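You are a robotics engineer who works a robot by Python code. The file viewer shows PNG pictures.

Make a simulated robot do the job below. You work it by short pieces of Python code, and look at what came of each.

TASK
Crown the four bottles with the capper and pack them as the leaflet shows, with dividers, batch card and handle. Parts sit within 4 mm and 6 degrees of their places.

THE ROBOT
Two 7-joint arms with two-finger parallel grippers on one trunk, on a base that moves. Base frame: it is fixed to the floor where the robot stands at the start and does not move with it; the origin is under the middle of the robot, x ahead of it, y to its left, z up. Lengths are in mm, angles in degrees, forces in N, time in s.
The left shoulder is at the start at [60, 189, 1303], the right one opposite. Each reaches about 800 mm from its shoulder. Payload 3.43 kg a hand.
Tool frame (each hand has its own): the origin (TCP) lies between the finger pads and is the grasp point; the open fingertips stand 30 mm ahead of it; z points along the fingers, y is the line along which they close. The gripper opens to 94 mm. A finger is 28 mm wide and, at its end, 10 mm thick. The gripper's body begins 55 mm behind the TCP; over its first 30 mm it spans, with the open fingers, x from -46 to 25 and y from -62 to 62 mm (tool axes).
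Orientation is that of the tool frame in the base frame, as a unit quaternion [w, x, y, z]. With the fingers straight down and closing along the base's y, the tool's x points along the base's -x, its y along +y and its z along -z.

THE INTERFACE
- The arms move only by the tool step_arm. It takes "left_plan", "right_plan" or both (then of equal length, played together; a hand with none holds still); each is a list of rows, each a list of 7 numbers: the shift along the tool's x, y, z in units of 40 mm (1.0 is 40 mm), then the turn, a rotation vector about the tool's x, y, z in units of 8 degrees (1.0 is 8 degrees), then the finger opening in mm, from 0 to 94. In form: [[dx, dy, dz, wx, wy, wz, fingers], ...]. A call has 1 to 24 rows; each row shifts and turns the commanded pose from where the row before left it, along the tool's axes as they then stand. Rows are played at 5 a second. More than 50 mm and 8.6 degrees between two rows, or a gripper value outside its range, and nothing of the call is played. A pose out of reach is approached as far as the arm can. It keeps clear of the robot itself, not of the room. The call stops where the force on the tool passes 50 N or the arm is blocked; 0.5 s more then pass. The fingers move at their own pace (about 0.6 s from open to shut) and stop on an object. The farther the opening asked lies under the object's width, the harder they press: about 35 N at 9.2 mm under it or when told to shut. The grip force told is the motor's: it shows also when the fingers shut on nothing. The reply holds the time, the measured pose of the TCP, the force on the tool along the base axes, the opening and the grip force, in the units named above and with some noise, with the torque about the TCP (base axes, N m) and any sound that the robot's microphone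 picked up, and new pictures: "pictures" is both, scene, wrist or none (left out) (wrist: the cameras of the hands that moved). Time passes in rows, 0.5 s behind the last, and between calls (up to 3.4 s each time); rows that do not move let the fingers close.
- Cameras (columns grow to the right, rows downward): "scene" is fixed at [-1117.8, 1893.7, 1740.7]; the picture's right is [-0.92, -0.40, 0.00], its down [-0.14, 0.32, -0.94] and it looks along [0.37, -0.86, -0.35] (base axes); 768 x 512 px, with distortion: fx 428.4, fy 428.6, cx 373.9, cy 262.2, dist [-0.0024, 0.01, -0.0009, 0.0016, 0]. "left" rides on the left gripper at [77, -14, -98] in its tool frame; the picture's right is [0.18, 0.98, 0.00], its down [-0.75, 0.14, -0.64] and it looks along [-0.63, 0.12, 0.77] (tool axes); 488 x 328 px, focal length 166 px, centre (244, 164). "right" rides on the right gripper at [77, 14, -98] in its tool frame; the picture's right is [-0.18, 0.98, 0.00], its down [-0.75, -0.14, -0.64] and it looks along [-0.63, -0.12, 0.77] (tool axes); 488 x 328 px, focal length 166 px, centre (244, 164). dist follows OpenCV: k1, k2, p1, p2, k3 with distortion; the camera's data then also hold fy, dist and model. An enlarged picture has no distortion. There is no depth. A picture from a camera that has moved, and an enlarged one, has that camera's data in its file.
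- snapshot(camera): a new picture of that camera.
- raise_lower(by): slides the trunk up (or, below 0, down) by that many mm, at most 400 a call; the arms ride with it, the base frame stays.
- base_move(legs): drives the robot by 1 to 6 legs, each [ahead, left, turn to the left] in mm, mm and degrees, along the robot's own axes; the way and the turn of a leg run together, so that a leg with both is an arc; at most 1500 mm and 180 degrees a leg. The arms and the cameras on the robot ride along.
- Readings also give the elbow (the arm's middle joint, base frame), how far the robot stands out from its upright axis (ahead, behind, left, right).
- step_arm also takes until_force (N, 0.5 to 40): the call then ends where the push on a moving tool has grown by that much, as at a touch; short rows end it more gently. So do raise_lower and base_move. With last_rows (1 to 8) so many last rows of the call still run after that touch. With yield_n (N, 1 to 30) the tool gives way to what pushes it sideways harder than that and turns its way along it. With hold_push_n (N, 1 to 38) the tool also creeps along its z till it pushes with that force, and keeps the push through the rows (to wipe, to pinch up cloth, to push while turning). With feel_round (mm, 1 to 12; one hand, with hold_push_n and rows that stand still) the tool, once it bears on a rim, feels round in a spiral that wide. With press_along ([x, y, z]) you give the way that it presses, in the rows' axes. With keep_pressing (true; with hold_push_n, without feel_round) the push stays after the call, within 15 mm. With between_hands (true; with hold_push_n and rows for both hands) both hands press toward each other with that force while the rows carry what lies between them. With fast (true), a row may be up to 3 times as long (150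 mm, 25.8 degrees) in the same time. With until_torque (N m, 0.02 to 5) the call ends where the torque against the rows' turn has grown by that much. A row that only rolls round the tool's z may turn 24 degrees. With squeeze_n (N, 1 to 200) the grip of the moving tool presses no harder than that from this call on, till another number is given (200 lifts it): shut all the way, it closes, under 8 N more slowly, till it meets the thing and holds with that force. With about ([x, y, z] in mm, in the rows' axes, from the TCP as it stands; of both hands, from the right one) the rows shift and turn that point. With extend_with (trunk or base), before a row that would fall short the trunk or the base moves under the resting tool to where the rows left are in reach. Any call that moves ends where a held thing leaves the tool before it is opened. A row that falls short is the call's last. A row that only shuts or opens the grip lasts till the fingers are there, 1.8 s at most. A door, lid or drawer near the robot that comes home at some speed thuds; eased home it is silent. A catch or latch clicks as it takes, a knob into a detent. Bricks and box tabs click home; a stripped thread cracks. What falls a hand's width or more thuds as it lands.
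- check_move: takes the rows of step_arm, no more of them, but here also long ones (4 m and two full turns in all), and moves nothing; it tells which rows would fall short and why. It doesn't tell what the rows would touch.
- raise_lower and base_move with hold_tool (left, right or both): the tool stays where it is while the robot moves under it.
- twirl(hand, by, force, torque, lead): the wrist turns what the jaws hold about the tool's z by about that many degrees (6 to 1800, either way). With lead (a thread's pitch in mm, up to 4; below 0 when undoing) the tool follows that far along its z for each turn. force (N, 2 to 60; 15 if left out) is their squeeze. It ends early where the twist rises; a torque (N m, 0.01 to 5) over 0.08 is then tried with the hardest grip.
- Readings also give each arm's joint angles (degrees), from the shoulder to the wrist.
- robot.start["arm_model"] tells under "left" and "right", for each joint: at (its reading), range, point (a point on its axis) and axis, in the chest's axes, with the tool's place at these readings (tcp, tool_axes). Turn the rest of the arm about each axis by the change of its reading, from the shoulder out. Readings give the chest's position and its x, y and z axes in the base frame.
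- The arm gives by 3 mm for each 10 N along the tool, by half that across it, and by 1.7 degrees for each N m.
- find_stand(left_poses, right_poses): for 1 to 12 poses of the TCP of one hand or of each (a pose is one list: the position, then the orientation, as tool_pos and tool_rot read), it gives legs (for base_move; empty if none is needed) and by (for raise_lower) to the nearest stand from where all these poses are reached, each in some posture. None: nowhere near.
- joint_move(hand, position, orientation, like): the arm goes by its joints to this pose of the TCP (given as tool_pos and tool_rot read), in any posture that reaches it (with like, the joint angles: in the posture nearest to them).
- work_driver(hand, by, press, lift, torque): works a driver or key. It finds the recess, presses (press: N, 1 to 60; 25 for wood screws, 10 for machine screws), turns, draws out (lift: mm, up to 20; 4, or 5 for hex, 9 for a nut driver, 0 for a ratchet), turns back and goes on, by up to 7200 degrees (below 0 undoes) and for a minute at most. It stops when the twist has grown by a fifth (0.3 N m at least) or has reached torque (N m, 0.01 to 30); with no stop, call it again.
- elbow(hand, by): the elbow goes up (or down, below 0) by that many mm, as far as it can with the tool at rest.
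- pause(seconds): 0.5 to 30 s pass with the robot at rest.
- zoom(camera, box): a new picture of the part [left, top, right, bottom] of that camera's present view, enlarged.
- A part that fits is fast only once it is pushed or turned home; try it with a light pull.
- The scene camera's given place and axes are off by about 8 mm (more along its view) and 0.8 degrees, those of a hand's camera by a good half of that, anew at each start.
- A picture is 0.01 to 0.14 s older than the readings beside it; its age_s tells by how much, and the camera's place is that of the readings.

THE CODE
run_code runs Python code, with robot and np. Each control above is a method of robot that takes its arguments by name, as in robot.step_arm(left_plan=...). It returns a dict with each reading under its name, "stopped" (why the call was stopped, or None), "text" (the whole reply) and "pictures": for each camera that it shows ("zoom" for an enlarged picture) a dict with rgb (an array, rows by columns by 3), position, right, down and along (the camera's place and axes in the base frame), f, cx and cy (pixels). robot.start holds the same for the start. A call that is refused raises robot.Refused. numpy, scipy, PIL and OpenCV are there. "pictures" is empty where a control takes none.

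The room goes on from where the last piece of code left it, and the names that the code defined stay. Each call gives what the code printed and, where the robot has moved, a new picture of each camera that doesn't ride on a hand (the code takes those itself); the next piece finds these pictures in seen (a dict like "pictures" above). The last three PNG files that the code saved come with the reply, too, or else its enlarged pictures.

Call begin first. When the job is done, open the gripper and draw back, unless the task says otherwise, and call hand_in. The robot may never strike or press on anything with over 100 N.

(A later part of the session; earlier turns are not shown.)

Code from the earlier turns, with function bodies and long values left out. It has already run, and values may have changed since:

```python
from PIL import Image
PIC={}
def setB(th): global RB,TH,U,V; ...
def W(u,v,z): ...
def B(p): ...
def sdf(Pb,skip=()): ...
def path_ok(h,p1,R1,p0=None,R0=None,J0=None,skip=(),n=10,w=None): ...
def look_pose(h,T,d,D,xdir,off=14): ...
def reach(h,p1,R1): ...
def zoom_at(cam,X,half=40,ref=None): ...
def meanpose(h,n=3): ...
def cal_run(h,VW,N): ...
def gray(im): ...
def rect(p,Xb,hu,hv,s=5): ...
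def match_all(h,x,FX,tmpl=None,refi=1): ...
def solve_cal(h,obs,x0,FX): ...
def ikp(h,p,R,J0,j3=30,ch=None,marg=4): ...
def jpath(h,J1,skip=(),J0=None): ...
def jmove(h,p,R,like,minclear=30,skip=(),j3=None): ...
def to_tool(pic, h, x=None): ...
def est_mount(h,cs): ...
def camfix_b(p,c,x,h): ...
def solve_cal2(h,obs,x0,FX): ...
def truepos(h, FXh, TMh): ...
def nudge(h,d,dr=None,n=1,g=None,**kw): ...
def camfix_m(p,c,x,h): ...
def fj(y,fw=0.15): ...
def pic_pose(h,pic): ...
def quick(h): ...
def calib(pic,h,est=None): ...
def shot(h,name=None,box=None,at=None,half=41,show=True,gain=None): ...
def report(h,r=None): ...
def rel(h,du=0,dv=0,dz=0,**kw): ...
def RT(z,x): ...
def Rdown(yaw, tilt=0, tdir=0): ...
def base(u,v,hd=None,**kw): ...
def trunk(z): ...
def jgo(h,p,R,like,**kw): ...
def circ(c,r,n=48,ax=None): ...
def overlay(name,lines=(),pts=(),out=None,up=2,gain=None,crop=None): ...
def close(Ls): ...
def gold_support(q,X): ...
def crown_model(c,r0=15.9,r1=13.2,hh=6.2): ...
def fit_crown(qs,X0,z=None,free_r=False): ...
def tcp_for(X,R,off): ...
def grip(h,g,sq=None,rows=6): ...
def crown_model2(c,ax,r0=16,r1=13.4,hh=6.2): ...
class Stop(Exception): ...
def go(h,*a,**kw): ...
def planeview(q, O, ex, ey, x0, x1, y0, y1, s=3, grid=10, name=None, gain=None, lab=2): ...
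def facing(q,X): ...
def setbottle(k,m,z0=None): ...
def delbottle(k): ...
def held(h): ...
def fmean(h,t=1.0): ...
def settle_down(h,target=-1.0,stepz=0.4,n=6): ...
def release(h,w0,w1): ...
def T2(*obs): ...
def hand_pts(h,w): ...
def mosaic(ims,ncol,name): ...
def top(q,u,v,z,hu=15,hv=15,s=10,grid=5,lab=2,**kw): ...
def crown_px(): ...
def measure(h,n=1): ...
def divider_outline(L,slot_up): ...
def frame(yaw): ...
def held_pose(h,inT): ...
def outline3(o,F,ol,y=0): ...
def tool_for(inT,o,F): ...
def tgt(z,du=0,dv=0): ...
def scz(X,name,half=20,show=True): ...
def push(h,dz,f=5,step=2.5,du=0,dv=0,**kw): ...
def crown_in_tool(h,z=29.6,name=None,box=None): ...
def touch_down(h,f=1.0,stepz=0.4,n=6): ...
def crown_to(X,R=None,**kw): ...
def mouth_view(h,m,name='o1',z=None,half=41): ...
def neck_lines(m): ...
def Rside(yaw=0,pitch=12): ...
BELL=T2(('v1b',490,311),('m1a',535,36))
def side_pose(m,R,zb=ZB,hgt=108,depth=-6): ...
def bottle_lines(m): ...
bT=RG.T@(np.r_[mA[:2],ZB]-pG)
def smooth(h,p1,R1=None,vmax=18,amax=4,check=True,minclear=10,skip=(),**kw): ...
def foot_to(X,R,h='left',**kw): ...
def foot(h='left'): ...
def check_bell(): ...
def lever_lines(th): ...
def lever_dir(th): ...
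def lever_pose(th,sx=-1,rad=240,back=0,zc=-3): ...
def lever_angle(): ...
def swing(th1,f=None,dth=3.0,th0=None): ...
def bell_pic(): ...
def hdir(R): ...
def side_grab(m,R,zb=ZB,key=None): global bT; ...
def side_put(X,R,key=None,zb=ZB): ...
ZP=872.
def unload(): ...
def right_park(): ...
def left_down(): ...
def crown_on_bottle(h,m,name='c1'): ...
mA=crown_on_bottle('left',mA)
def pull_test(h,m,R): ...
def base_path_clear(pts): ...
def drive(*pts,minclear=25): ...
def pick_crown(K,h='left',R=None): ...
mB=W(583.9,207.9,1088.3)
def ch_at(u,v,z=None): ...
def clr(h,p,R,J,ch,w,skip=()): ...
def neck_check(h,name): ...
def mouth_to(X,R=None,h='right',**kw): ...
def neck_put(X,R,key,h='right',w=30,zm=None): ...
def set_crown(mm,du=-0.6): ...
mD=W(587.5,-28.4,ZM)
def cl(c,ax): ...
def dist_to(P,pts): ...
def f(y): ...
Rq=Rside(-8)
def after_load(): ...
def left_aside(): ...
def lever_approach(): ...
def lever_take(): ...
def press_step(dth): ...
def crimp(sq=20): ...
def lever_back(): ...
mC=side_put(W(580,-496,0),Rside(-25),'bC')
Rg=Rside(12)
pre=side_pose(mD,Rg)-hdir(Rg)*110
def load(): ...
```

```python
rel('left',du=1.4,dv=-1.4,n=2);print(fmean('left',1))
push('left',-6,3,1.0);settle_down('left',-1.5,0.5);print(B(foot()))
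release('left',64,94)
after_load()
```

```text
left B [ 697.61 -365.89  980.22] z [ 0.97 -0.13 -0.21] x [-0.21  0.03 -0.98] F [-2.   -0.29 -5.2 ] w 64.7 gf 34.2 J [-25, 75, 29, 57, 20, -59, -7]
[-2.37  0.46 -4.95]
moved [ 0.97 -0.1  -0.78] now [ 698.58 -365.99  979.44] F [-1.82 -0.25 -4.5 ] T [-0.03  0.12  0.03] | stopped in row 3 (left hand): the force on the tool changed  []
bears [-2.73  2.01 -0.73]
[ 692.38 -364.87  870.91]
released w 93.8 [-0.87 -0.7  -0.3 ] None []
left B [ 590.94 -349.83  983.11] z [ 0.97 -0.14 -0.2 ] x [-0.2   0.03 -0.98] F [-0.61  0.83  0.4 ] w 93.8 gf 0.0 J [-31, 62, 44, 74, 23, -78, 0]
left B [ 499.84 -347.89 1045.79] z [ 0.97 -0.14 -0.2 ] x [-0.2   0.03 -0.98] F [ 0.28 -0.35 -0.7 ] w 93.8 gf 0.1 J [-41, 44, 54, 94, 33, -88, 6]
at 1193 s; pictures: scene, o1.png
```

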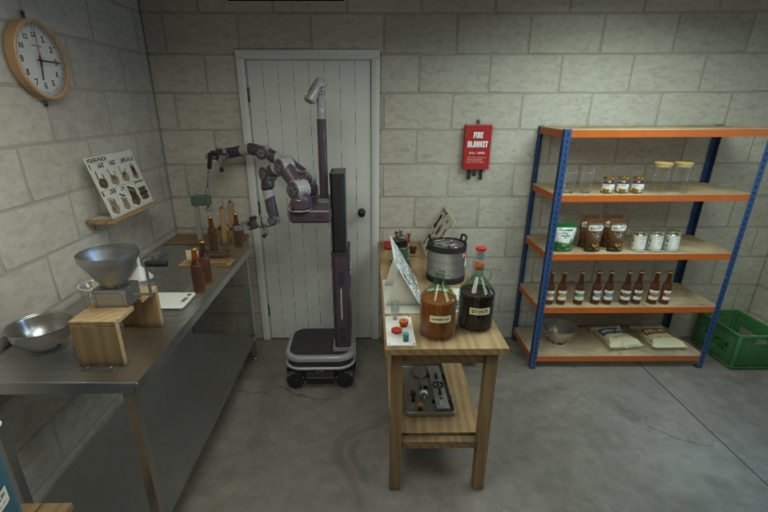

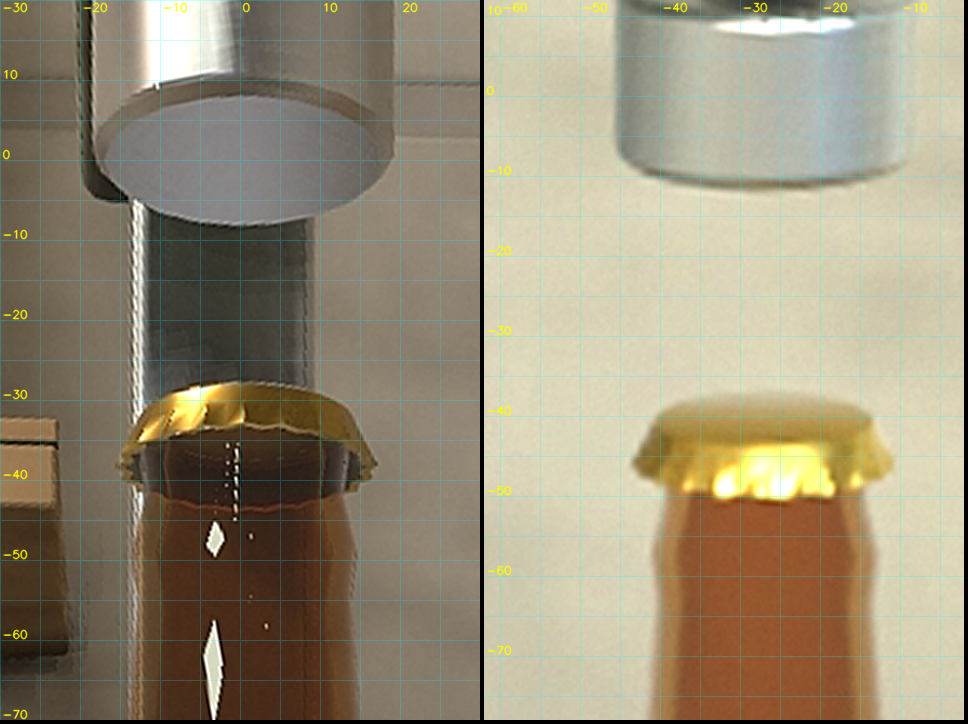

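```python
left_aside()
lever_take()
Image.fromarray(bell_pic()).save('o2.png')
print(crimp(18))
Image.fromarray(bell_pic()).save('o1.png')
```

```text
left B [ 468.75 -198.06 1052.74] z [ 0.94 -0.26 -0.21] x [-0.2   0.05 -0.98] F [-0.04  1.12  0.2 ] w 93.8 gf 0.0 J [4, 39, 64, 104, -20, -103, -9]
left B [ 541.89 -171.49 1075.03] z [ 0.69 -0.69 -0.21] x [-0.15  0.15 -0.98] F [-0.64  0.29  0.3 ] w 93.8 gf 0.0 J [24, 42, 46, 90, -70, -77, 2]
right B [ 658.69 -434.84 1433.32] z [0.01 1.   0.  ] x [ 0.22 -0.   -0.97] F [0.28 1.08 0.  ] w 69.8 gf 0.0 J [11, 54, -1, 49, -92, -100, 64]
right B [ 659.73 -395.73 1433.88] z [ 0.01  1.   -0.  ] x [ 0.23 -0.01 -0.97] F [-0.83  0.82 -0.7 ] w 69.8 gf 0.2 J [7, 52, 0, 51, -92, -96, 63]
right w 30.8 gf 3.2 F [ 0.04 -0.62 -0.01] None
angle 30.4 r 240.0 dv 0.4 | F tang -1.6 rad -0.5 side -0.5 | w 30.7  [] [  8.  34.  12.  75. -94. -96.  29.]
angle 59.6 r 241.5 dv 1.6 | F tang -1.4 rad -1.3 side -0.7 | w 30.7  [] [  9.  21.  29.  94. -97. -95. -24.]
angle 85.9 r 240.0 dv -0.3 | F tang -2.9 rad -0.9 side 1.4 | w 30.7  [] [ 10.  29.  41.  91. -99. -93. -67.]
right w 30.7 gf 2.6 F [0.92 1.28 2.94] None
angle 93.6 r 239.2 dv -0.7 | F tang -6.3 rad 0.6 side 1.3 | w 30.8 stopped in row 7 (right hand): the force on the tool changed by as muc [] [ 10.  33.  44.  86. -99. -93. -78.]
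angle 93.7 r 239.1 dv -0.6 | F tang -8.0 rad 0.0 side 2.5 | w 30.7 gf 4.0 None []
angle 94.1 r 239.4 dv -0.4 | F tang -9.5 rad -0.6 side 3.2 | w 31.2 gf 4.8 None []
angle 94.2 r 239.0 dv -0.9 | F tang -11.4 rad -0.8 side 3.5 | w 31.6 gf 5.9 None []
angle 94.7 r 238.5 dv 0.2 | F tang -15.1 rad -4.0 side 1.7 | w 32.0 gf 7.8 None []
angle 95.1 r 238.3 dv 0.0 | F tang -18.3 rad -3.1 side 1.7 | w 32.4 gf 9.3 None []
angle 95.5 r 238.1 dv 0.2 | F tang -21.3 rad -1.4 side 1.4 | w 33.0 gf 11.4 None []
angle 95.3 r 238.3 dv -1.1 | F tang -23.7 rad -1.6 side 1.1 | w 33.1 gf 11.4 None []
angle 95.7 r 239.3 dv 0.2 | F tang -26.3 rad -2.7 side 1.1 | w 33.3 gf 12.4 None []
angle 93.0 r 238.6 dv -0.1 | F tang -35.4 rad 1.0 side 1.8 | w 34.6 gf 13.7 stopped in row 4 (right hand): the force on the tool passed its limit at 63 N (the readings are from after the stop); the commanded pose is now the measured one ['heard: snap']
(np.float64(35.37261864421772), ['heard: snap'], 'stopped in row 4 (right hand): the force on the tool passed its limit at 63 N (the readings are from after the stop); the commanded pose is now the measured one')
at 1230 s; hardest force stop 63 N; pictures: scene, o2.png, o1.png
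```

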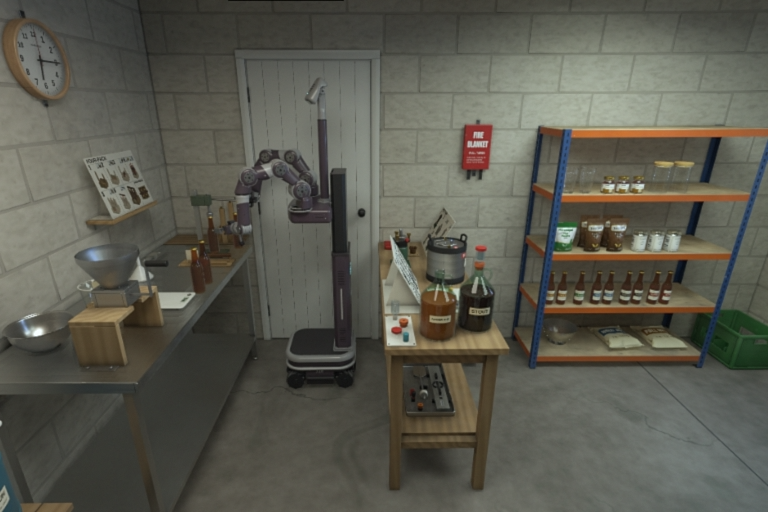

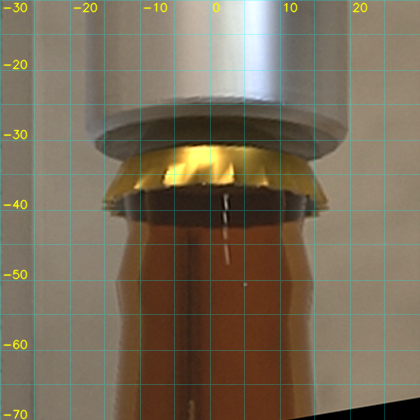

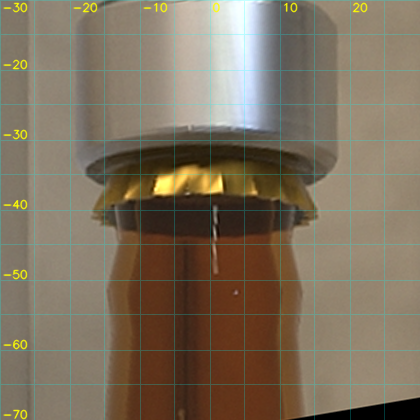

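```python
lever_back()
unload()
foot_to(W(600,-70,942),Rside(8),minclear=0)
foot_to(W(690,-48,900),Rside(8),minclear=0)
mD=side_put(W(690,-48,0),Rside(8),'bD')
measure('left');shot('left','v2',show=False);overlay('v2',bottle_lines(mD))
```

```text
angle 86.5 r 235.9 dv -1.2 | F tang -2.9 rad 0.3 side 1.1 | w 31.5  [] [ 10.  29.  41.  90. -99. -93. -66.]
angle 44.9 r 239.2 dv -0.5 | F tang -0.8 rad -2.2 side -2.3 | w 29.7  [] [  9.  25.  21.  86. -96. -96.   3.]
angle 15.9 r 238.0 dv -1.5 | F tang -0.4 rad -1.8 side -3.8 | w 29.7  [] [  7.  47.   4.  56. -92. -96.  57.]
angle 15.4 r 238.9 dv -1.8 | F tang -0.9 rad -1.4 side -2.4 | w 29.7 stopped in row 2 (right hand): the force on the tool changed by as muc [] [  7.  48.   4.  56. -92. -96.  58.]
right w 62.2 gf 0.0 F [ 0.15 -0.09 -0.27] None
right B [ 657.75 -463.38 1434.08] z [ 0.01  1.   -0.01] x [ 0.22 -0.01 -0.97] F [ 1.09 -0.5   0.1 ] w 70.0 gf 0.1 J [14, 56, -1, 45, -93, -103, 66]
left B [ 490.28 -230.26 1029.79] z [ 0.94 -0.25 -0.21] x [-0.2   0.05 -0.98] F [-0.56 -0.74  0.6 ] w 93.8 gf 0.0 J [-6, 44, 62, 97, -8, -101, -3]
left B [ 569.65 -347.31  978.27] z [ 0.97 -0.14 -0.21] x [-0.21  0.03 -0.98] F [ 0.52  0.42 -0.5 ] w 93.8 gf 0.0 J [-32, 60, 48, 74, 24, -80, 1]
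left B [ 667.95 -359.99  980.27] z [ 0.97 -0.14 -0.21] x [-0.21  0.03 -0.98] F [-0.49 -0.11  0.5 ] w 93.8 gf 0.0 J [-26, 70, 36, 60, 20, -65, -5]
left B [ 698.07 -364.6   980.83] z [ 0.97 -0.13 -0.21] x [-0.21  0.03 -0.98] F [ 0.81 -0.15 -0.7 ] w 93.8 gf 0.1 J [-25, 74, 31, 55, 20, -59, -7]
left B [ 697.98 -364.84  979.54] z [ 0.97 -0.14 -0.21] x [-0.21  0.03 -0.98] F [-0.35  0.93 -0.9 ] w 93.8 gf 0.0 J [-25, 74, 31, 55, 20, -59, -7]
left w 70.1 gf 0.0 F [-0.01  0.21  0.  ] None
left w 65.2 gf 14.0 F [-0.44 -1.11  0.3 ] None
left w 65.0 gf 34.4 F [-0.67 -2.02  0.22] None
left B [ 693.57 -364.75  986.61] z [ 0.97 -0.14 -0.21] x [-0.21  0.03 -0.98] F [ 0.25 -0.66 -4.3 ] w 65.0 gf 34.3 J [-25, 71, 33, 57, 20, -60, -7]
[-0.23 -0.08 -5.12]
left B [ 598.23 -364.76  990.48] z [ 0.97 -0.14 -0.2 ] x [-0.2   0.03 -0.98] F [-0.4  -0.15 -5.9 ] w 65.0 gf 34.3 J [-32, 60, 45, 71, 25, -75, -1]
left B [ 591.46 -365.44 1051.58] z [ 0.97 -0.14 -0.21] x [-0.21  0.03 -0.98] F [-0.21 -0.45 -5.1 ] w 65.0 gf 33.6 J [-33, 47, 47, 82, 25, -74, -2]
left B [ 605.7   -69.57 1050.6 ] z [ 0.97  0.13 -0.21] x [-0.21 -0.03 -0.98] F [ 0.15 -0.4  -5.8 ] w 65.0 gf 34.5 J [12, 43, 52, 86, -4, -78, 0]
left B [ 693.79  -46.85 1008.15] z [ 0.97  0.14 -0.21] x [-0.21 -0.03 -0.98] F [ 0.14 -0.17 -4.9 ] w 65.0 gf 34.5 J [12, 62, 40, 64, -4, -65, 1]
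left B [695.39 -46.84 974.31] z [ 0.97  0.14 -0.21] x [-0.2  -0.03 -0.98] F [-0.05 -1.08 -5.9 ] w 65.0 gf 34.1 J [12, 70, 38, 59, -4, -65, 1]
moved [-0.74 -0.05 -7.23] now [694.65 -46.9  967.08] F [ 0.13  0.03 -3.34] T [0.03 0.01 0.01] | stopped in row 7 (left hand): the force on the tool changed  []
bears [-0.48 -0.6  -0.83]
stands at [ 690.15  -47.24 1088.3 ]
released w 93.7 [ 0.36 -0.17 -0.6 ] None []
left B [591.53 -62.74 968.56] z [ 0.97  0.13 -0.21] x [-0.2  -0.03 -0.98] F [-0.15 -0.81  0.5 ] w 93.7 gf 0.1 J [14, 60, 52, 72, -6, -83, 0]
at 1282 s; pictures: scene, v2.png
```

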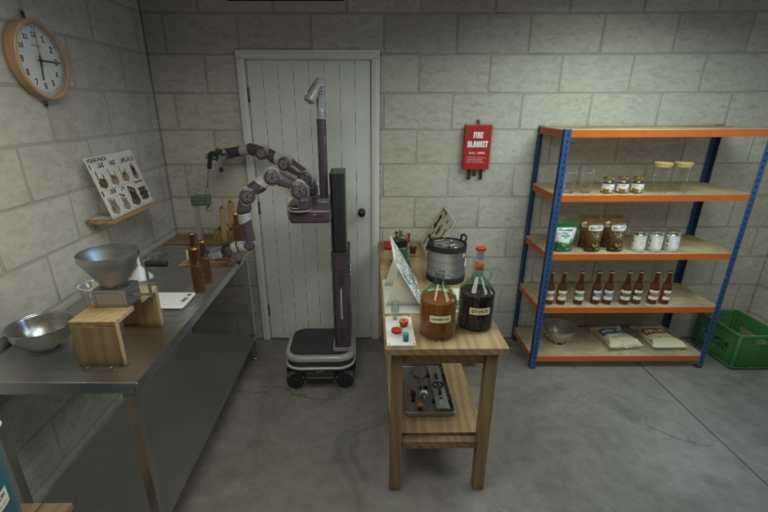

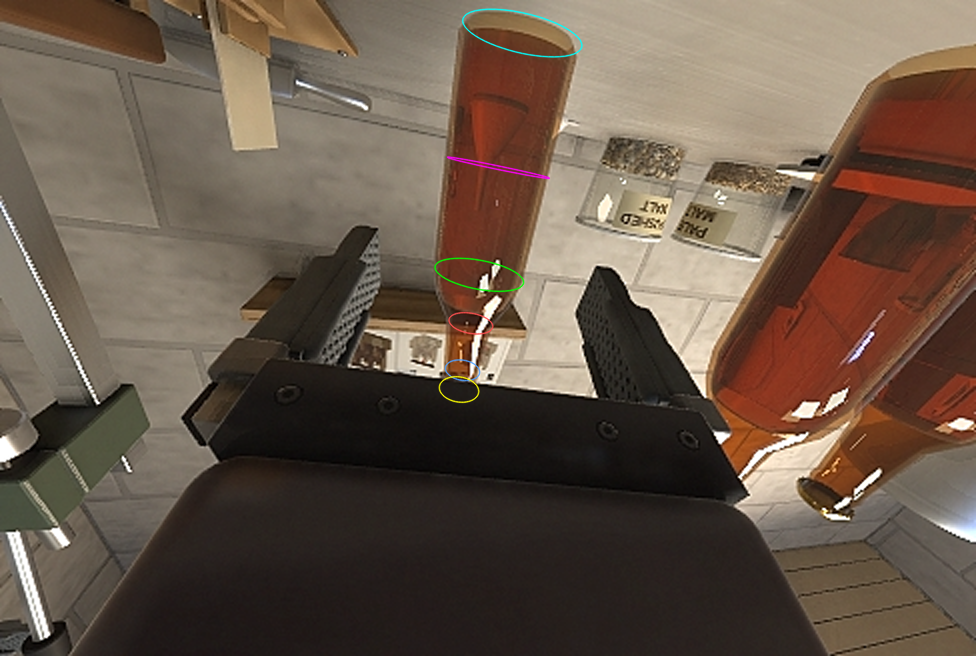

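```python
go('left',W(470,-70,985),Rside(8))
Rg=Rside(10);pre=side_pose(mB,Rg)-hdir(Rg)*115
go('left',W(470,60,980),Rg)
go('left',pre,Rg,g=94)
measure('left');shot('left','v2',show=False);overlay('v2',bottle_lines(mB)+bottle_lines(mA)[:3])
print(reach('left',side_pose(mB,Rg),Rg),path_ok('left',side_pose(mB,Rg),Rg,skip=('bB','bBn')))
```

```text
left B [470.86 -70.11 984.25] z [ 0.97  0.13 -0.21] x [-0.2  -0.03 -0.98] F [ 0.38 -0.61  0.1 ] w 93.7 gf 0.0 J [21, 53, 67, 86, -14, -102, -6]
left B [466.5   61.75 984.12] z [ 0.96  0.17 -0.2 ] x [-0.2  -0.04 -0.98] F [-0.43 -0.46  0.4 ] w 93.7 gf 0.0 J [50, 54, 59, 79, -40, -88, -8]
left B [476.98 187.52 966.14] z [ 0.96  0.17 -0.21] x [-0.21 -0.04 -0.98] F [ 0.56 -0.7   0.1 ] w 93.7 gf 0.1 J [62, 66, 44, 63, -53, -74, 5]
(True, 'every row is in reach') ((15.2, 'bA', np.int64(9)), np.float64(0.0), np.float64(0.0), array([ 50.,  78.,  31.,  48., -46., -61.,  16.]))
at 1287 s; pictures: scene, v2.png
```

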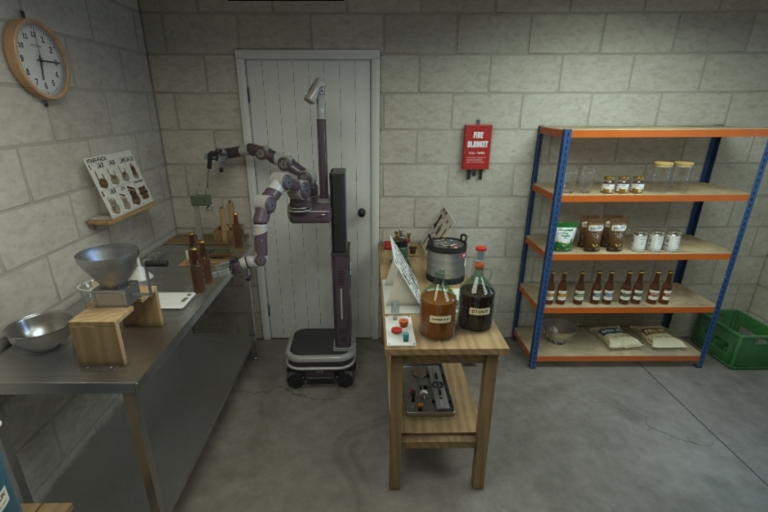

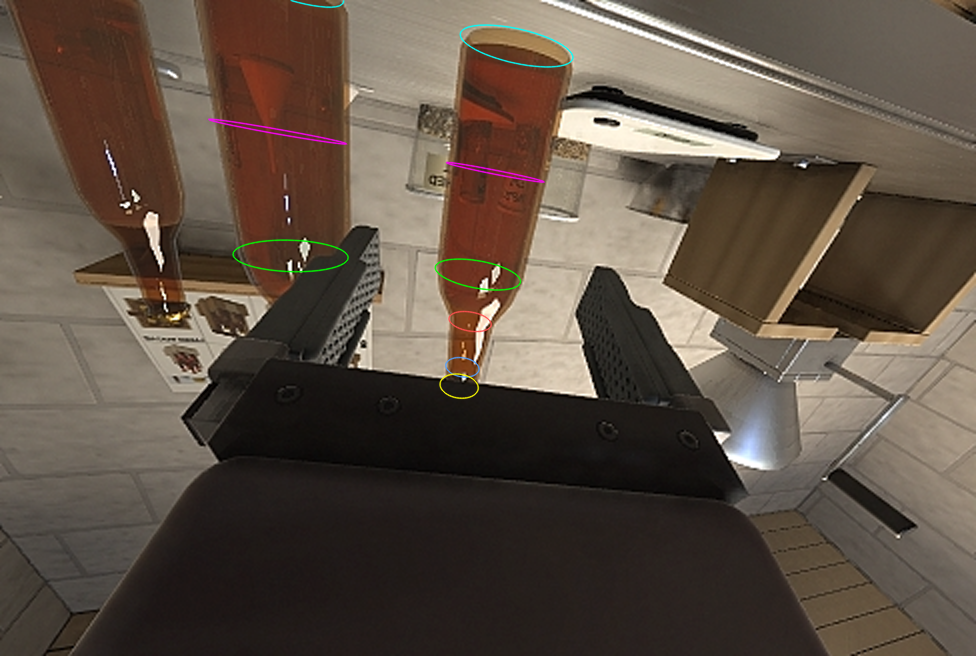

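```python
side_grab(mB,Rg,key='bB');print(bT)
rel('left',dz=12,n=4);print(fmean('left'))
foot_to(W(492,198,885),Rg,minclear=0)
foot_to(W(492,-10,900),Rg,minclear=0)
foot_to(W(575,-70,942),Rside(5),minclear=0)
load()
```

```text
left B [560.78 205.58 967.17] z [ 0.96  0.17 -0.21] x [-0.21 -0.04 -0.98] F [-0.26 -0.32 -0.3 ] w 93.7 gf 0.1 J [53, 74, 35, 52, -47, -65, 14]
left B [589.84 208.95 967.54] z [ 0.96  0.17 -0.21] x [-0.2  -0.04 -0.98] F [-0.3  -0.41 -0.5 ] w 93.7 gf 0.0 J [50, 78, 32, 48, -46, -62, 16]
left B [589.84 208.95 967.54] z [ 0.96  0.17 -0.21] x [-0.2  -0.04 -0.98] F [0.  0.  0.3] w 93.7 gf 0.1 J [50, 77, 31, 49, -46, -61, 16]
left w 69.6 gf 0.0 F [-0.03 -0.13  0.08] None
left w 65.0 gf 13.4 F [-0.    0.13  1.34] None
left w 64.9 gf 34.6 F [0.2  0.5  2.08] None
[107.83   0.    17.63]
left B [589.13 209.55 981.13] z [ 0.96  0.17 -0.21] x [-0.21 -0.04 -0.98] F [ 0.44  1.45 -4.7 ] w 64.9 gf 34.3 J [50, 75, 32, 50, -46, -61, 16]
[-0.09  0.15 -5.54]
left B [498.33 198.5  993.4 ] z [ 0.96  0.17 -0.21] x [-0.21 -0.04 -0.98] F [-0.17 -0.36 -5.4 ] w 64.9 gf 33.8 J [60, 62, 43, 64, -52, -71, 8]
left B [ 497.61   -7.3  1008.14] z [ 0.96  0.16 -0.21] x [-0.2  -0.04 -0.98] F [-0.27  0.12 -6.3 ] w 64.9 gf 33.7 J [32, 47, 63, 86, -22, -92, -6]
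left B [ 580.8   -71.02 1052.01] z [ 0.97  0.09 -0.21] x [-0.21 -0.02 -0.98] F [ 0.79  0.52 -4.8 ] w 64.9 gf 34.4 J [15, 40, 57, 87, -10, -82, 0]
left B [ 594.25 -364.07 1050.72] z [ 0.97 -0.13 -0.21] x [-0.2   0.03 -0.98] F [-0.22 -0.01 -4.7 ] w 64.9 gf 34.7 J [-33, 46, 50, 78, 26, -73, -3]
left B [ 605.89 -366.39  992.76] z [ 0.97 -0.14 -0.21] x [-0.21  0.03 -0.98] F [ 0.35  0.28 -5.4 ] w 64.9 gf 34.4 J [-32, 59, 48, 67, 24, -73, -2]
left B [ 685.54 -365.09  988.49] z [ 0.97 -0.14 -0.21] x [-0.21  0.03 -0.98] F [-0.27 -0.1  -4.9 ] w 64.9 gf 34.5 J [-26, 69, 38, 55, 20, -60, -6]
[ 680.21 -364.37  879.53]
moved [ 0.38  1.18 -8.19] now [ 685.9  -363.95  980.46] F [-0.12  0.45 -4.16] T [ 0.02 -0.01 -0.01] | stopped in row 7 (left hand): the force on the tool changed  []
[ 680.55 -363.18  871.34]
left B [ 685.9  -363.95  982.96] z [ 0.97 -0.14 -0.21] x [-0.21  0.03 -0.98] F [ 1.35 -0.18 -4.8 ] w 64.9 gf 34.3 J [-26, 70, 38, 54, 20, -60, -6]
[-0.19 -0.02 -5.24]
moved [11.82 -0.31  0.14] now [ 697.72 -364.26  983.1 ] F [-1.44 -1.19 -5.64] T [-0.19  0.15  0.  ] | stopped in row 13 (left hand): the force on the tool changed []
[ 691.9  -363.95  874.05] [-1.66 -1.58 -5.55]
at 1327 s; pictures: scene, e1.png
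```

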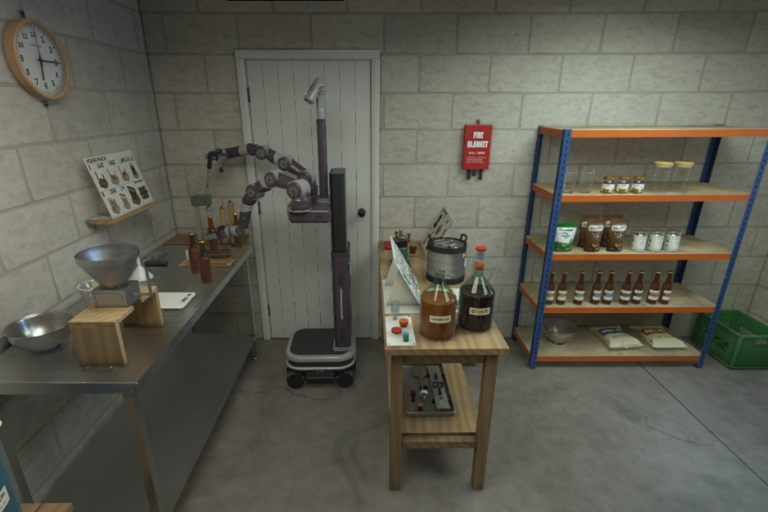

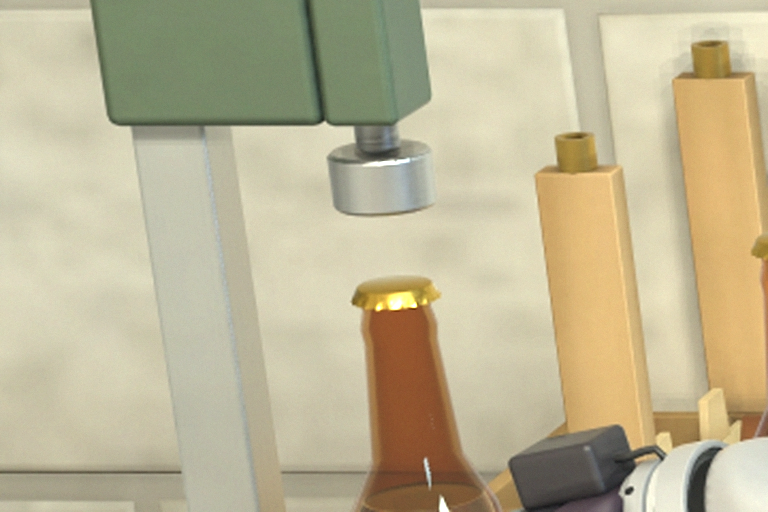

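```python
rel('left',du=0.3,dv=-0.7,n=2);print(fmean('left',1))
push('left',-6,3,1.0);settle_down('left',-1.5,0.5);print(B(foot()))
release('left',64,94)
after_load()
```

```text
left B [ 698.04 -364.91  983.15] z [ 0.97 -0.14 -0.21] x [-0.21  0.03 -0.98] F [-1.64 -1.67 -5.  ] w 64.9 gf 34.1 J [-25, 72, 36, 52, 19, -58, -7]
[-1.54 -1.27 -5.32]
moved [-0.1  -0.22 -1.99] now [ 697.94 -365.13  981.16] F [-0.74 -0.21 -3.27] T [ 0.01  0.   -0.01] | stopped in row 6 (left hand): the force on the tool changed  []
bears [-1.06 -1.11 -0.56]
[ 692.56 -364.5   871.03]
released w 94.1 [ 0.46 -0.43  0.9 ] None []
left B [ 588.96 -348.87  985.08] z [ 0.97 -0.14 -0.21] x [-0.2   0.03 -0.98] F [ 0.01 -0.22  0.4 ] w 94.1 gf 0.0 J [-31, 58, 51, 68, 23, -76, -1]
left B [ 499.89 -347.67 1043.58] z [ 0.97 -0.14 -0.21] x [-0.2   0.03 -0.98] F [-0.13 -0.05  0.3 ] w 94.1 gf 0.1 J [-41, 39, 61, 88, 32, -85, 4]
at 1340 s; pictures: scene, o1.png
```

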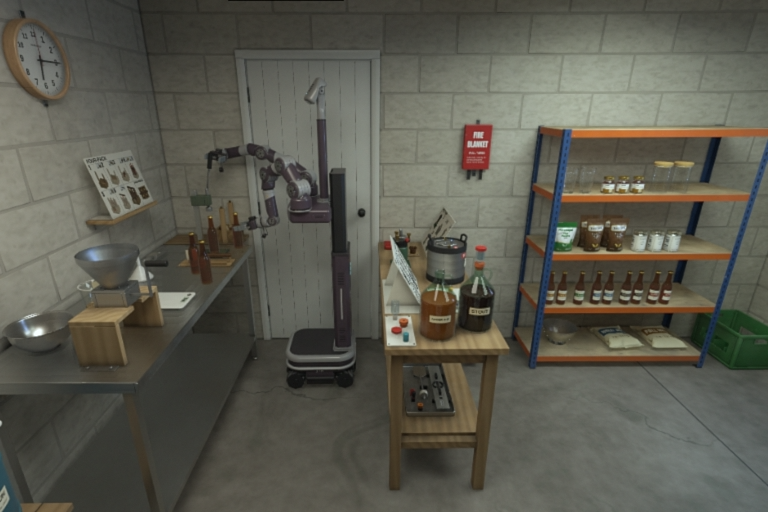

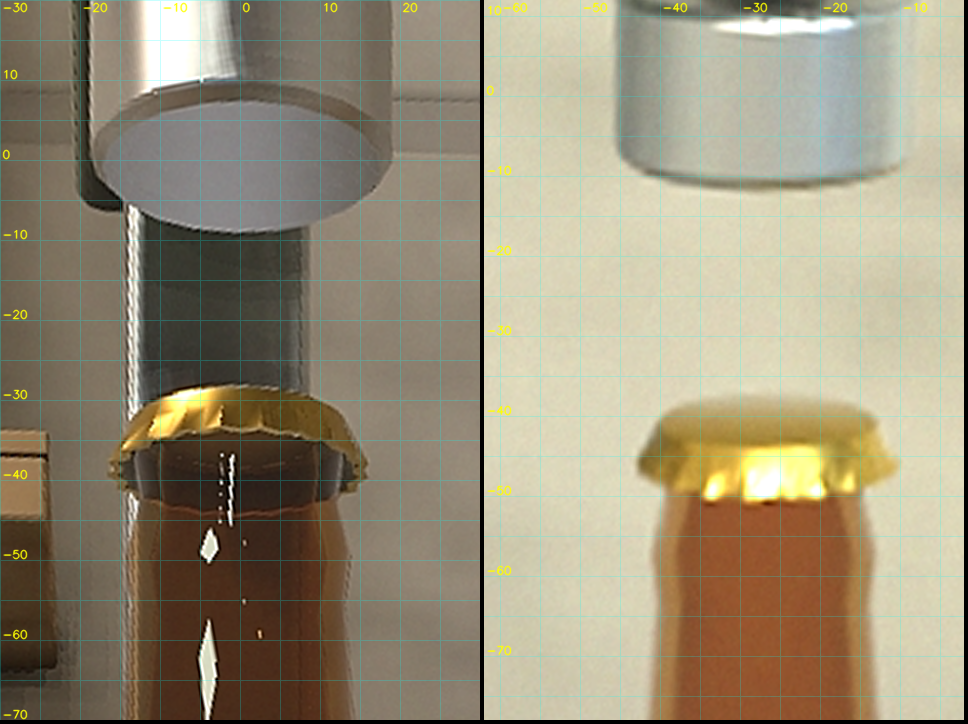

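```python
left_aside()
measure('right');shot('right','l1',show=False);overlay('l1',lever_lines(15.4))
go('right',*lever_pose(15.3,back=40),check=False,step=15)
go('right',*lever_pose(15.3),check=False,step=10,until_force=4)
grip('right',30,200,5)
swing(30,10);swing(60,12);swing(86,10)
Image.fromarray(bell_pic()).save('o2.png')
print(crimp(18))
Image.fromarray(bell_pic()).save('o1.png')
```

```text
left B [ 467.95 -199.12 1049.47] z [ 0.95 -0.25 -0.21] x [-0.2   0.05 -0.98] F [-0.17  1.07  0.  ] w 94.1 gf 0.1 J [4, 34, 71, 98, -18, -101, -8]
left B [ 540.82 -170.69 1082.03] z [ 0.69 -0.69 -0.2 ] x [-0.15  0.14 -0.98] F [0.12 0.27 0.2 ] w 94.1 gf 0.1 J [24, 37, 53, 86, -70, -77, 4]
right B [ 648.91 -434.72 1430.87] z [0.01 1.   0.  ] x [ 0.26 -0.   -0.96] F [ 0.9  -0.19  0.5 ] w 70.0 gf 0.1 J [11, 50, 3, 52, -93, -100, 59]
right B [ 649.36 -394.3  1431.72] z [ 0.01  1.   -0.  ] x [ 0.27 -0.01 -0.96] F [ 0.07  0.63 -0.5 ] w 70.0 gf 0.2 J [7, 48, 4, 55, -92, -96, 58]
right w 30.7 gf 2.0 F [ 0.53 -0.26  1.43] None
angle 30.0 r 240.9 dv 0.5 | F tang -1.4 rad -0.3 side -0.8 | w 30.6  [] [  8.  32.  14.  74. -94. -96.  30.]
angle 60.8 r 238.1 dv -0.2 | F tang -2.9 rad -1.9 side -0.8 | w 30.1  [] [  9.  21.  32.  92. -97. -95. -25.]
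angle 85.8 r 238.4 dv -0.6 | F tang -3.6 rad -2.9 side 0.9 | w 30.1  [] [ 10.  27.  44.  89. -99. -93. -66.]
right w 30.1 gf 34.4 F [3.1  0.68 3.24] None
angle 88.7 r 238.4 dv 0.2 | F tang -1.4 rad -10.6 side -0.9 | w 30.1 stopped in row 4 (right hand): the force on the tool changed by as muc [] [ 10.  28.  45.  88. -99. -93. -71.]
angle 89.0 r 239.0 dv 0.1 | F tang -1.2 rad -9.1 side -0.6 | w 30.1 gf 35.0 None []
angle 89.5 r 238.2 dv -0.4 | F tang -1.4 rad -9.5 side -0.4 | w 30.1 gf 34.1 None []
angle 89.6 r 239.3 dv -0.3 | F tang -1.7 rad -12.0 side -0.7 | w 30.1 gf 34.6 None []
angle 90.5 r 238.3 dv 0.0 | F tang -0.9 rad -12.5 side 1.0 | w 30.1 gf 35.0 None []
angle 90.8 r 238.1 dv 0.1 | F tang -0.9 rad -12.0 side -0.9 | w 30.1 gf 34.8 None []
angle 91.2 r 238.6 dv 0.6 | F tang -1.2 rad -10.9 side -0.2 | w 30.1 gf 34.6 None []
angle 91.8 r 238.3 dv 0.5 | F tang -1.3 rad -10.8 side -0.5 | w 30.1 gf 34.3 None []
angle 92.1 r 238.2 dv -0.8 | F tang -0.7 rad -12.0 side 1.3 | w 30.1 gf 34.3 None []
angle 92.8 r 238.8 dv 0.2 | F tang -1.9 rad -13.1 side 1.1 | w 30.1 gf 34.4 None []
angle 92.9 r 239.1 dv 0.1 | F tang -1.8 rad -12.9 side 1.2 | w 30.1 gf 34.7 None []
angle 93.5 r 238.8 dv 0.4 | F tang -3.8 rad -10.1 side 1.0 | w 30.1 gf 34.2 None []
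angle 93.8 r 238.5 dv 0.4 | F tang -5.7 rad -10.4 side 0.8 | w 30.1 gf 35.3 None []
angle 94.2 r 237.9 dv 0.5 | F tang -8.4 rad -9.2 side 1.1 | w 30.1 gf 34.5 None []
angle 94.3 r 239.1 dv 0.1 | F tang -10.2 rad -10.9 side 1.1 | w 30.1 gf 34.6 None []
angle 94.7 r 238.1 dv -0.7 | F tang -12.8 rad -8.8 side -0.7 | w 30.1 gf 35.0 None []
angle 95.1 r 239.6 dv -0.2 | F tang -17.1 rad -11.8 side 0.9 | w 30.1 gf 34.4 None []
angle 95.3 r 238.8 dv -0.5 | F tang -21.3 rad -9.6 side 0.9 | w 30.5 gf 35.0 None []
angle 95.3 r 238.3 dv 0.1 | F tang -24.3 rad -8.8 side 0.7 | w 30.5 gf 34.8 None []
angle 92.6 r 237.5 dv -0.5 | F tang -36.3 rad -6.4 side 0.0 | w 32.4 gf 10.2 stopped in row 4 (right hand): the force on the tool passed its limit at 71 N (the readings are from after the stop); the commanded pose is now the measured one ['heard: snap']
(np.float64(36.30865309841521), ['heard: snap'], 'stopped in row 4 (right hand): the force on the tool passed its limit at 71 N (the readings are from after the stop); the commanded pose is now the measured one')
at 1388 s; hardest force stop 71 N; pictures: scene, l1.png, o2.png, o1.png
```

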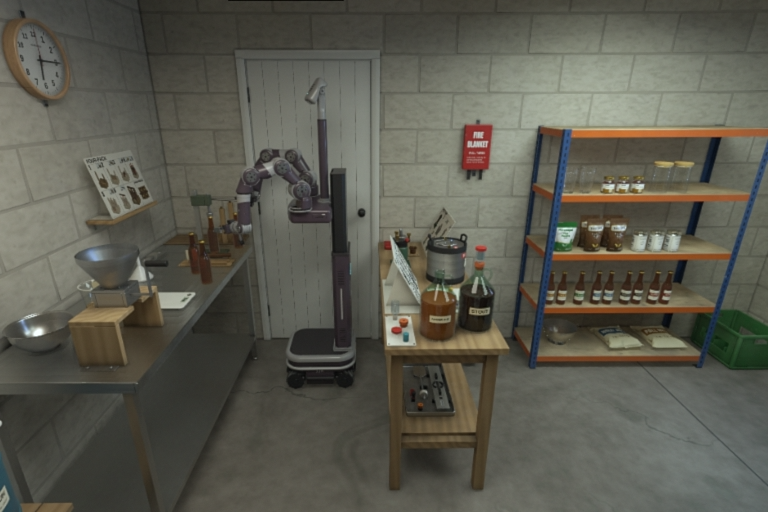

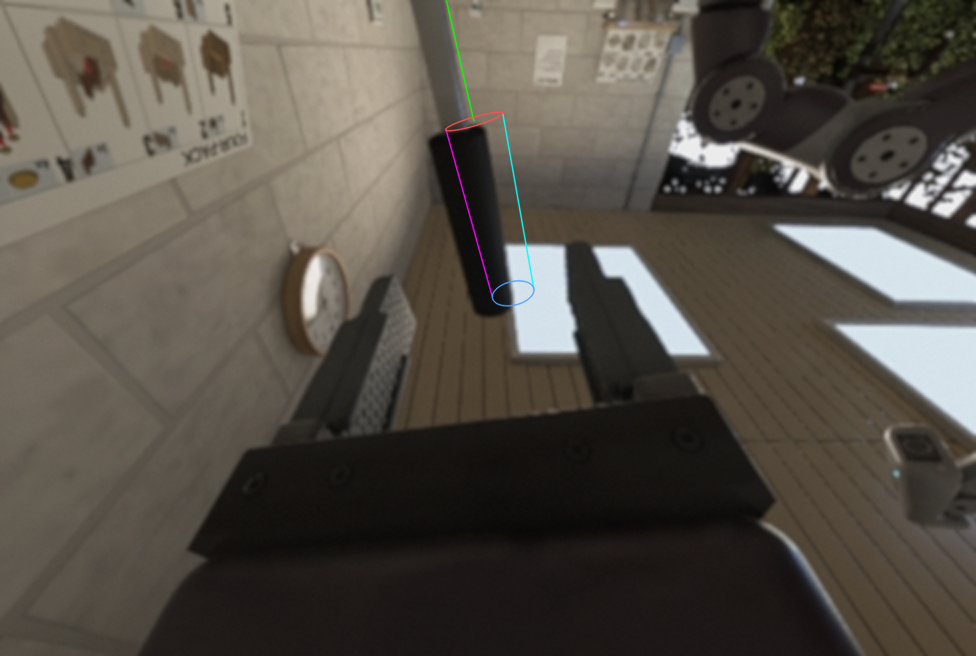

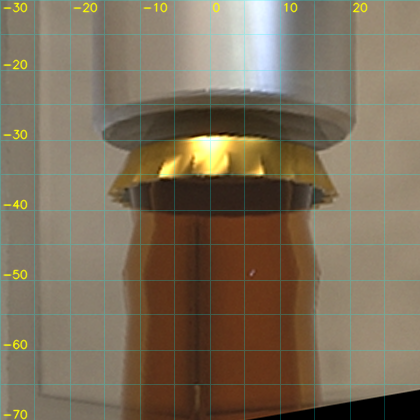

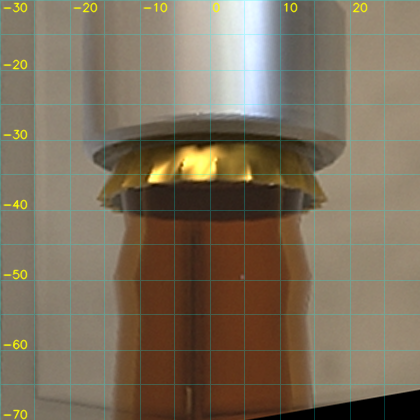

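```python
grip('right',32,200,3)
lever_back()
right_park()
Rq=Rside(-8);m=W(692.0,-364.0,ZP+228)
go('left',W(490,-230,1030),Rside(-15))
go('left',side_pose(m,Rq,ZP)-hdir(Rq)*130,Rq)
side_grab(m,Rq,ZP,'bCap')
rel('left',du=-3,dz=7,n=4);print(fmean('left'))
foot_to(W(585,-360,884),Rq,minclear=0)
mB=side_put(W(572,-340,0),Rq,'bB')
measure('left');shot('left','v2',show=False);overlay('v2',bottle_lines(mB))
```

```text
right w 32.9 gf 3.0 F [ 0.49 -1.04  4.33] None
angle 85.9 r 239.5 dv 2.0 | F tang -2.7 rad -1.2 side 0.4 | w 32.4  [] [ 10.  27.  44.  89. -99. -93. -66.]
angle 44.9 r 237.3 dv -0.9 | F tang -1.3 rad -0.8 side 0.5 | w 31.9  [] [  9.  24.  24.  85. -96. -96.   3.]
angle 16.8 r 241.1 dv -1.2 | F tang -1.4 rad -0.1 side 0.8 | w 31.9  [] [  7.  45.   6.  57. -92. -96.  55.]
angle 12.8 r 240.9 dv -0.1 | F tang 0.4 rad -0.2 side -0.4 | w 31.7  [] [  7.  51.   2.  50. -91. -96.  63.]
right w 62.0 gf 0.2 F [ 0.25  0.21 -0.13] None
right B [ 658.56 -466.07 1433.38] z [ 0.02  1.   -0.  ] x [ 0.23 -0.   -0.97] F [-0.31  0.03 -0.6 ] w 69.9 gf 0.0 J [14, 55, 0, 44, -92, -103, 66]
right B [ 523.31 -490.94 1401.39] z [0.01 1.   0.  ] x [ 0.22 -0.   -0.97] F [0.37 0.82 0.2 ] w 69.9 gf 0.1 J [22, 24, 19, 84, -103, -107, 38]
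plan [  5.   8.  10. 122.   1.  32.  -6.] 0.0 0.0 ((41.2, 'lever2', np.int64(18)), array([ 450., -608., 1210.]), array([ 673., -484., 1403.]))
right at [ 450.75 -559.63 1208.6 ] err [ 0.53  0.65 -1.4 ] J [4.9, 1.6, 24.3, 114.0, 1.3, 32.2, -6.3] None
right B [ 450.59 -560.25 1208.77] z [ 0.14  0.   -0.99] x [-0.99 -0.01 -0.14] F [0.34 0.5  0.1 ] w 69.9 gf 0.0 J [5, 2, 24, 114, 1, 32, -6]
left B [ 490.29 -229.93 1028.7 ] z [ 0.95 -0.25 -0.21] x [-0.2   0.05 -0.98] F [-0.66 -0.25 -0.1 ] w 94.1 gf 0.0 J [-6, 41, 69, 90, -8, -98, -3]
left B [ 572.39 -348.14  982.02] z [ 0.97 -0.14 -0.21] x [-0.2   0.02 -0.98] F [ 0.55 -0.47 -0.1 ] w 94.1 gf 0.1 J [-32, 59, 54, 68, 24, -78, 0]
left B [ 664.67 -360.66  977.71] z [ 0.97 -0.13 -0.21] x [-0.21  0.03 -0.98] F [ 0.27 -0.12  0.3 ] w 94.1 gf 0.0 J [-26, 69, 41, 54, 20, -63, -6]
left B [ 699.21 -364.15  980.19] z [ 0.97 -0.13 -0.2 ] x [-0.2   0.02 -0.98] F [ 0.14 -0.17 -0.1 ] w 94.1 gf 0.0 J [-25, 74, 36, 48, 20, -58, -7]
left B [ 697.98 -364.84  979.54] z [ 0.97 -0.14 -0.21] x [-0.21  0.03 -0.98] F [-0.13 -0.05 -0.4 ] w 94.1 gf 0.1 J [-25, 74, 36, 49, 20, -57, -7]
left w 70.1 gf 0.1 F [ 0.18 -0.03 -0.01] None
left w 65.2 gf 14.4 F [-0.18 -0.29 -0.01] None
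left w 65.0 gf 34.3 F [-0.23  0.15  0.15] None
left B [ 693.78 -364.2   986.06] z [ 0.97 -0.14 -0.22] x [-0.21  0.02 -0.98] F [ 0.12  0.27 -4.9 ] w 65.0 gf 33.9 J [-25, 71, 37, 51, 20, -58, -7]
[ 0.04  0.02 -4.96]
left B [ 587.51 -359.86  991.03] z [ 0.97 -0.13 -0.21] x [-0.2   0.03 -0.98] F [-0.37  0.39 -5.6 ] w 65.0 gf 34.1 J [-33, 58, 52, 67, 25, -75, -2]
left B [ 577.59 -339.97  972.51] z [ 0.97 -0.14 -0.2 ] x [-0.2   0.03 -0.98] F [-0.66 -0.47 -5.4 ] w 65.0 gf 33.9 J [-30, 60, 54, 66, 22, -78, 0]
moved [ 0.12 -0.1  -5.39] now [ 577.71 -340.06  967.11] F [ 0.1  -0.31 -5.31] T [-0.01 -0.03  0.  ] | stopped in row 7 (left hand): the force on the tool changed  []
bears [ 0.64 -0.77  2.92]
stands at [ 574.08 -339.79 1088.3 ]
released w 94.0 [ 0.39 -0.84 -0.4 ] None []
left B [ 473.59 -324.93  967.32] z [ 0.97 -0.14 -0.21] x [-0.21  0.03 -0.98] F [-0.1  -0.94  0.2 ] w 94.0 gf 0.1 J [-41, 56, 65, 74, 32, -91, 8]
at 1442 s; pictures: scene, v2.png
```

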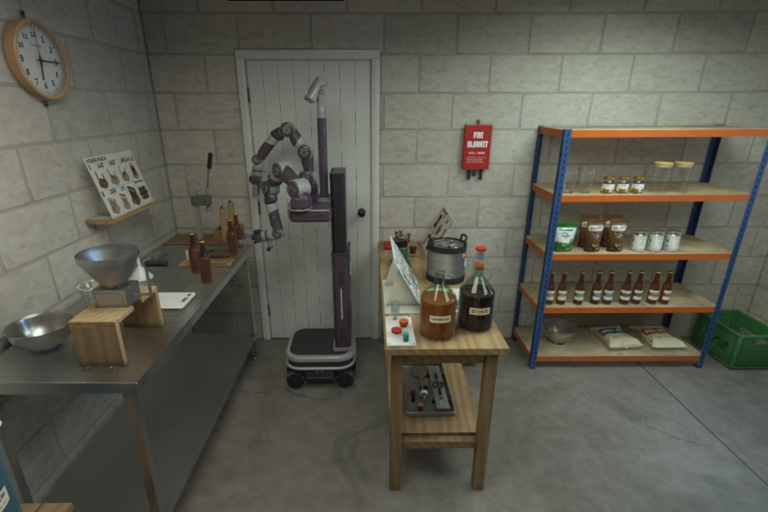

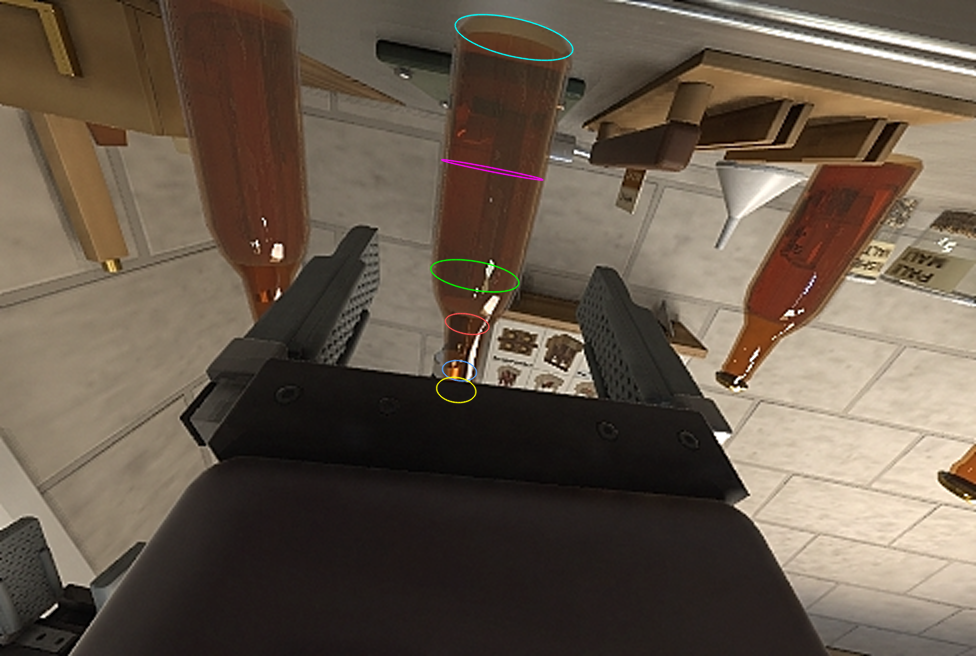

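```python
go('left',W(470,-200,1060),Rside(0))
go('left',W(520,-150,1200),Rside(0,15))
measure('left');q=shot('left','lf',at=W(1100,-140,1310),half=62,show=False)
im=planeview(q,W(1095,-140,1310),-V,unit(W(0.26,0,0.97)) if 'unit' in globals() else W(0.26,0,0.966),-270,270,-190,190,2.4,0) if False else None
Image.fromarray(q['rgb'][::-1,::-1]).resize((1464,984),Image.LANCZOS).save('o1.png')
print([k for k in PIC])
```

```text
left B [ 471.03 -201.01 1061.87] z [ 0.98 -0.01 -0.21] x [-0.21 -0.   -0.98] F [-0.42  0.52 -0.5 ] w 94.0 gf 0.1 J [-15, 32, 71, 99, 15, -99, 6]
left B [ 518.36 -149.78 1198.9 ] z [ 0.97  0.   -0.25] x [-0.25 -0.   -0.97] F [ 0.83 -0.82 -0.3 ] w 94.0 gf 0.1 J [2, 5, 52, 122, -2, -74, 0]
['a1', 'a2', 'a3', 'a4', 'a5', 'b1', 'b2', 'b3', 'a6', 's1', 's2', 'r1', 'r2', 's3', 'c1', 'c2', 'c3', 'c4', 'c5', 'c6', 'c7', 'c8', 's4', 'bB1', 'bA1', 'bB2', 'bA2', 'bA3', 'bB3', 'g1', 'g2', 'g3', 'k1', 'k1a', 'k1b', 'k2', 'k2a', 'k2b', 'w1', 'w1a', 'w1b', 'w1c', 'w2', 'w2a', 'w2b', 'w3', 'w3a', 'w3B', 'w3L', 'w3R', 'w3F', 'w4', 'w4a', 'w4B', 'w4L', 'w4R', 'w4F', 'd1', 'd1a', 'd1r', 'd1f', 'd2', 'd3', 'e1', 'e2', 'w5a', 'w5B', 'w5L', 'w5R', 'w5F', 'w5C', 'e4', 'p1', 'p1l', 'm1', 'm1a', 'm2', 'm2a', 'm2b', 'a1c', 'a2c', 'a3c', 'a4c', 'a5c', 'a6c', 'mv', 'v1', 'v1a', 'v1b', 'v2a', 'm3', 'm3a', 'd4', 'v2', 'l1', 'lf']
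at 1446 s; pictures: scene, o1.png
```

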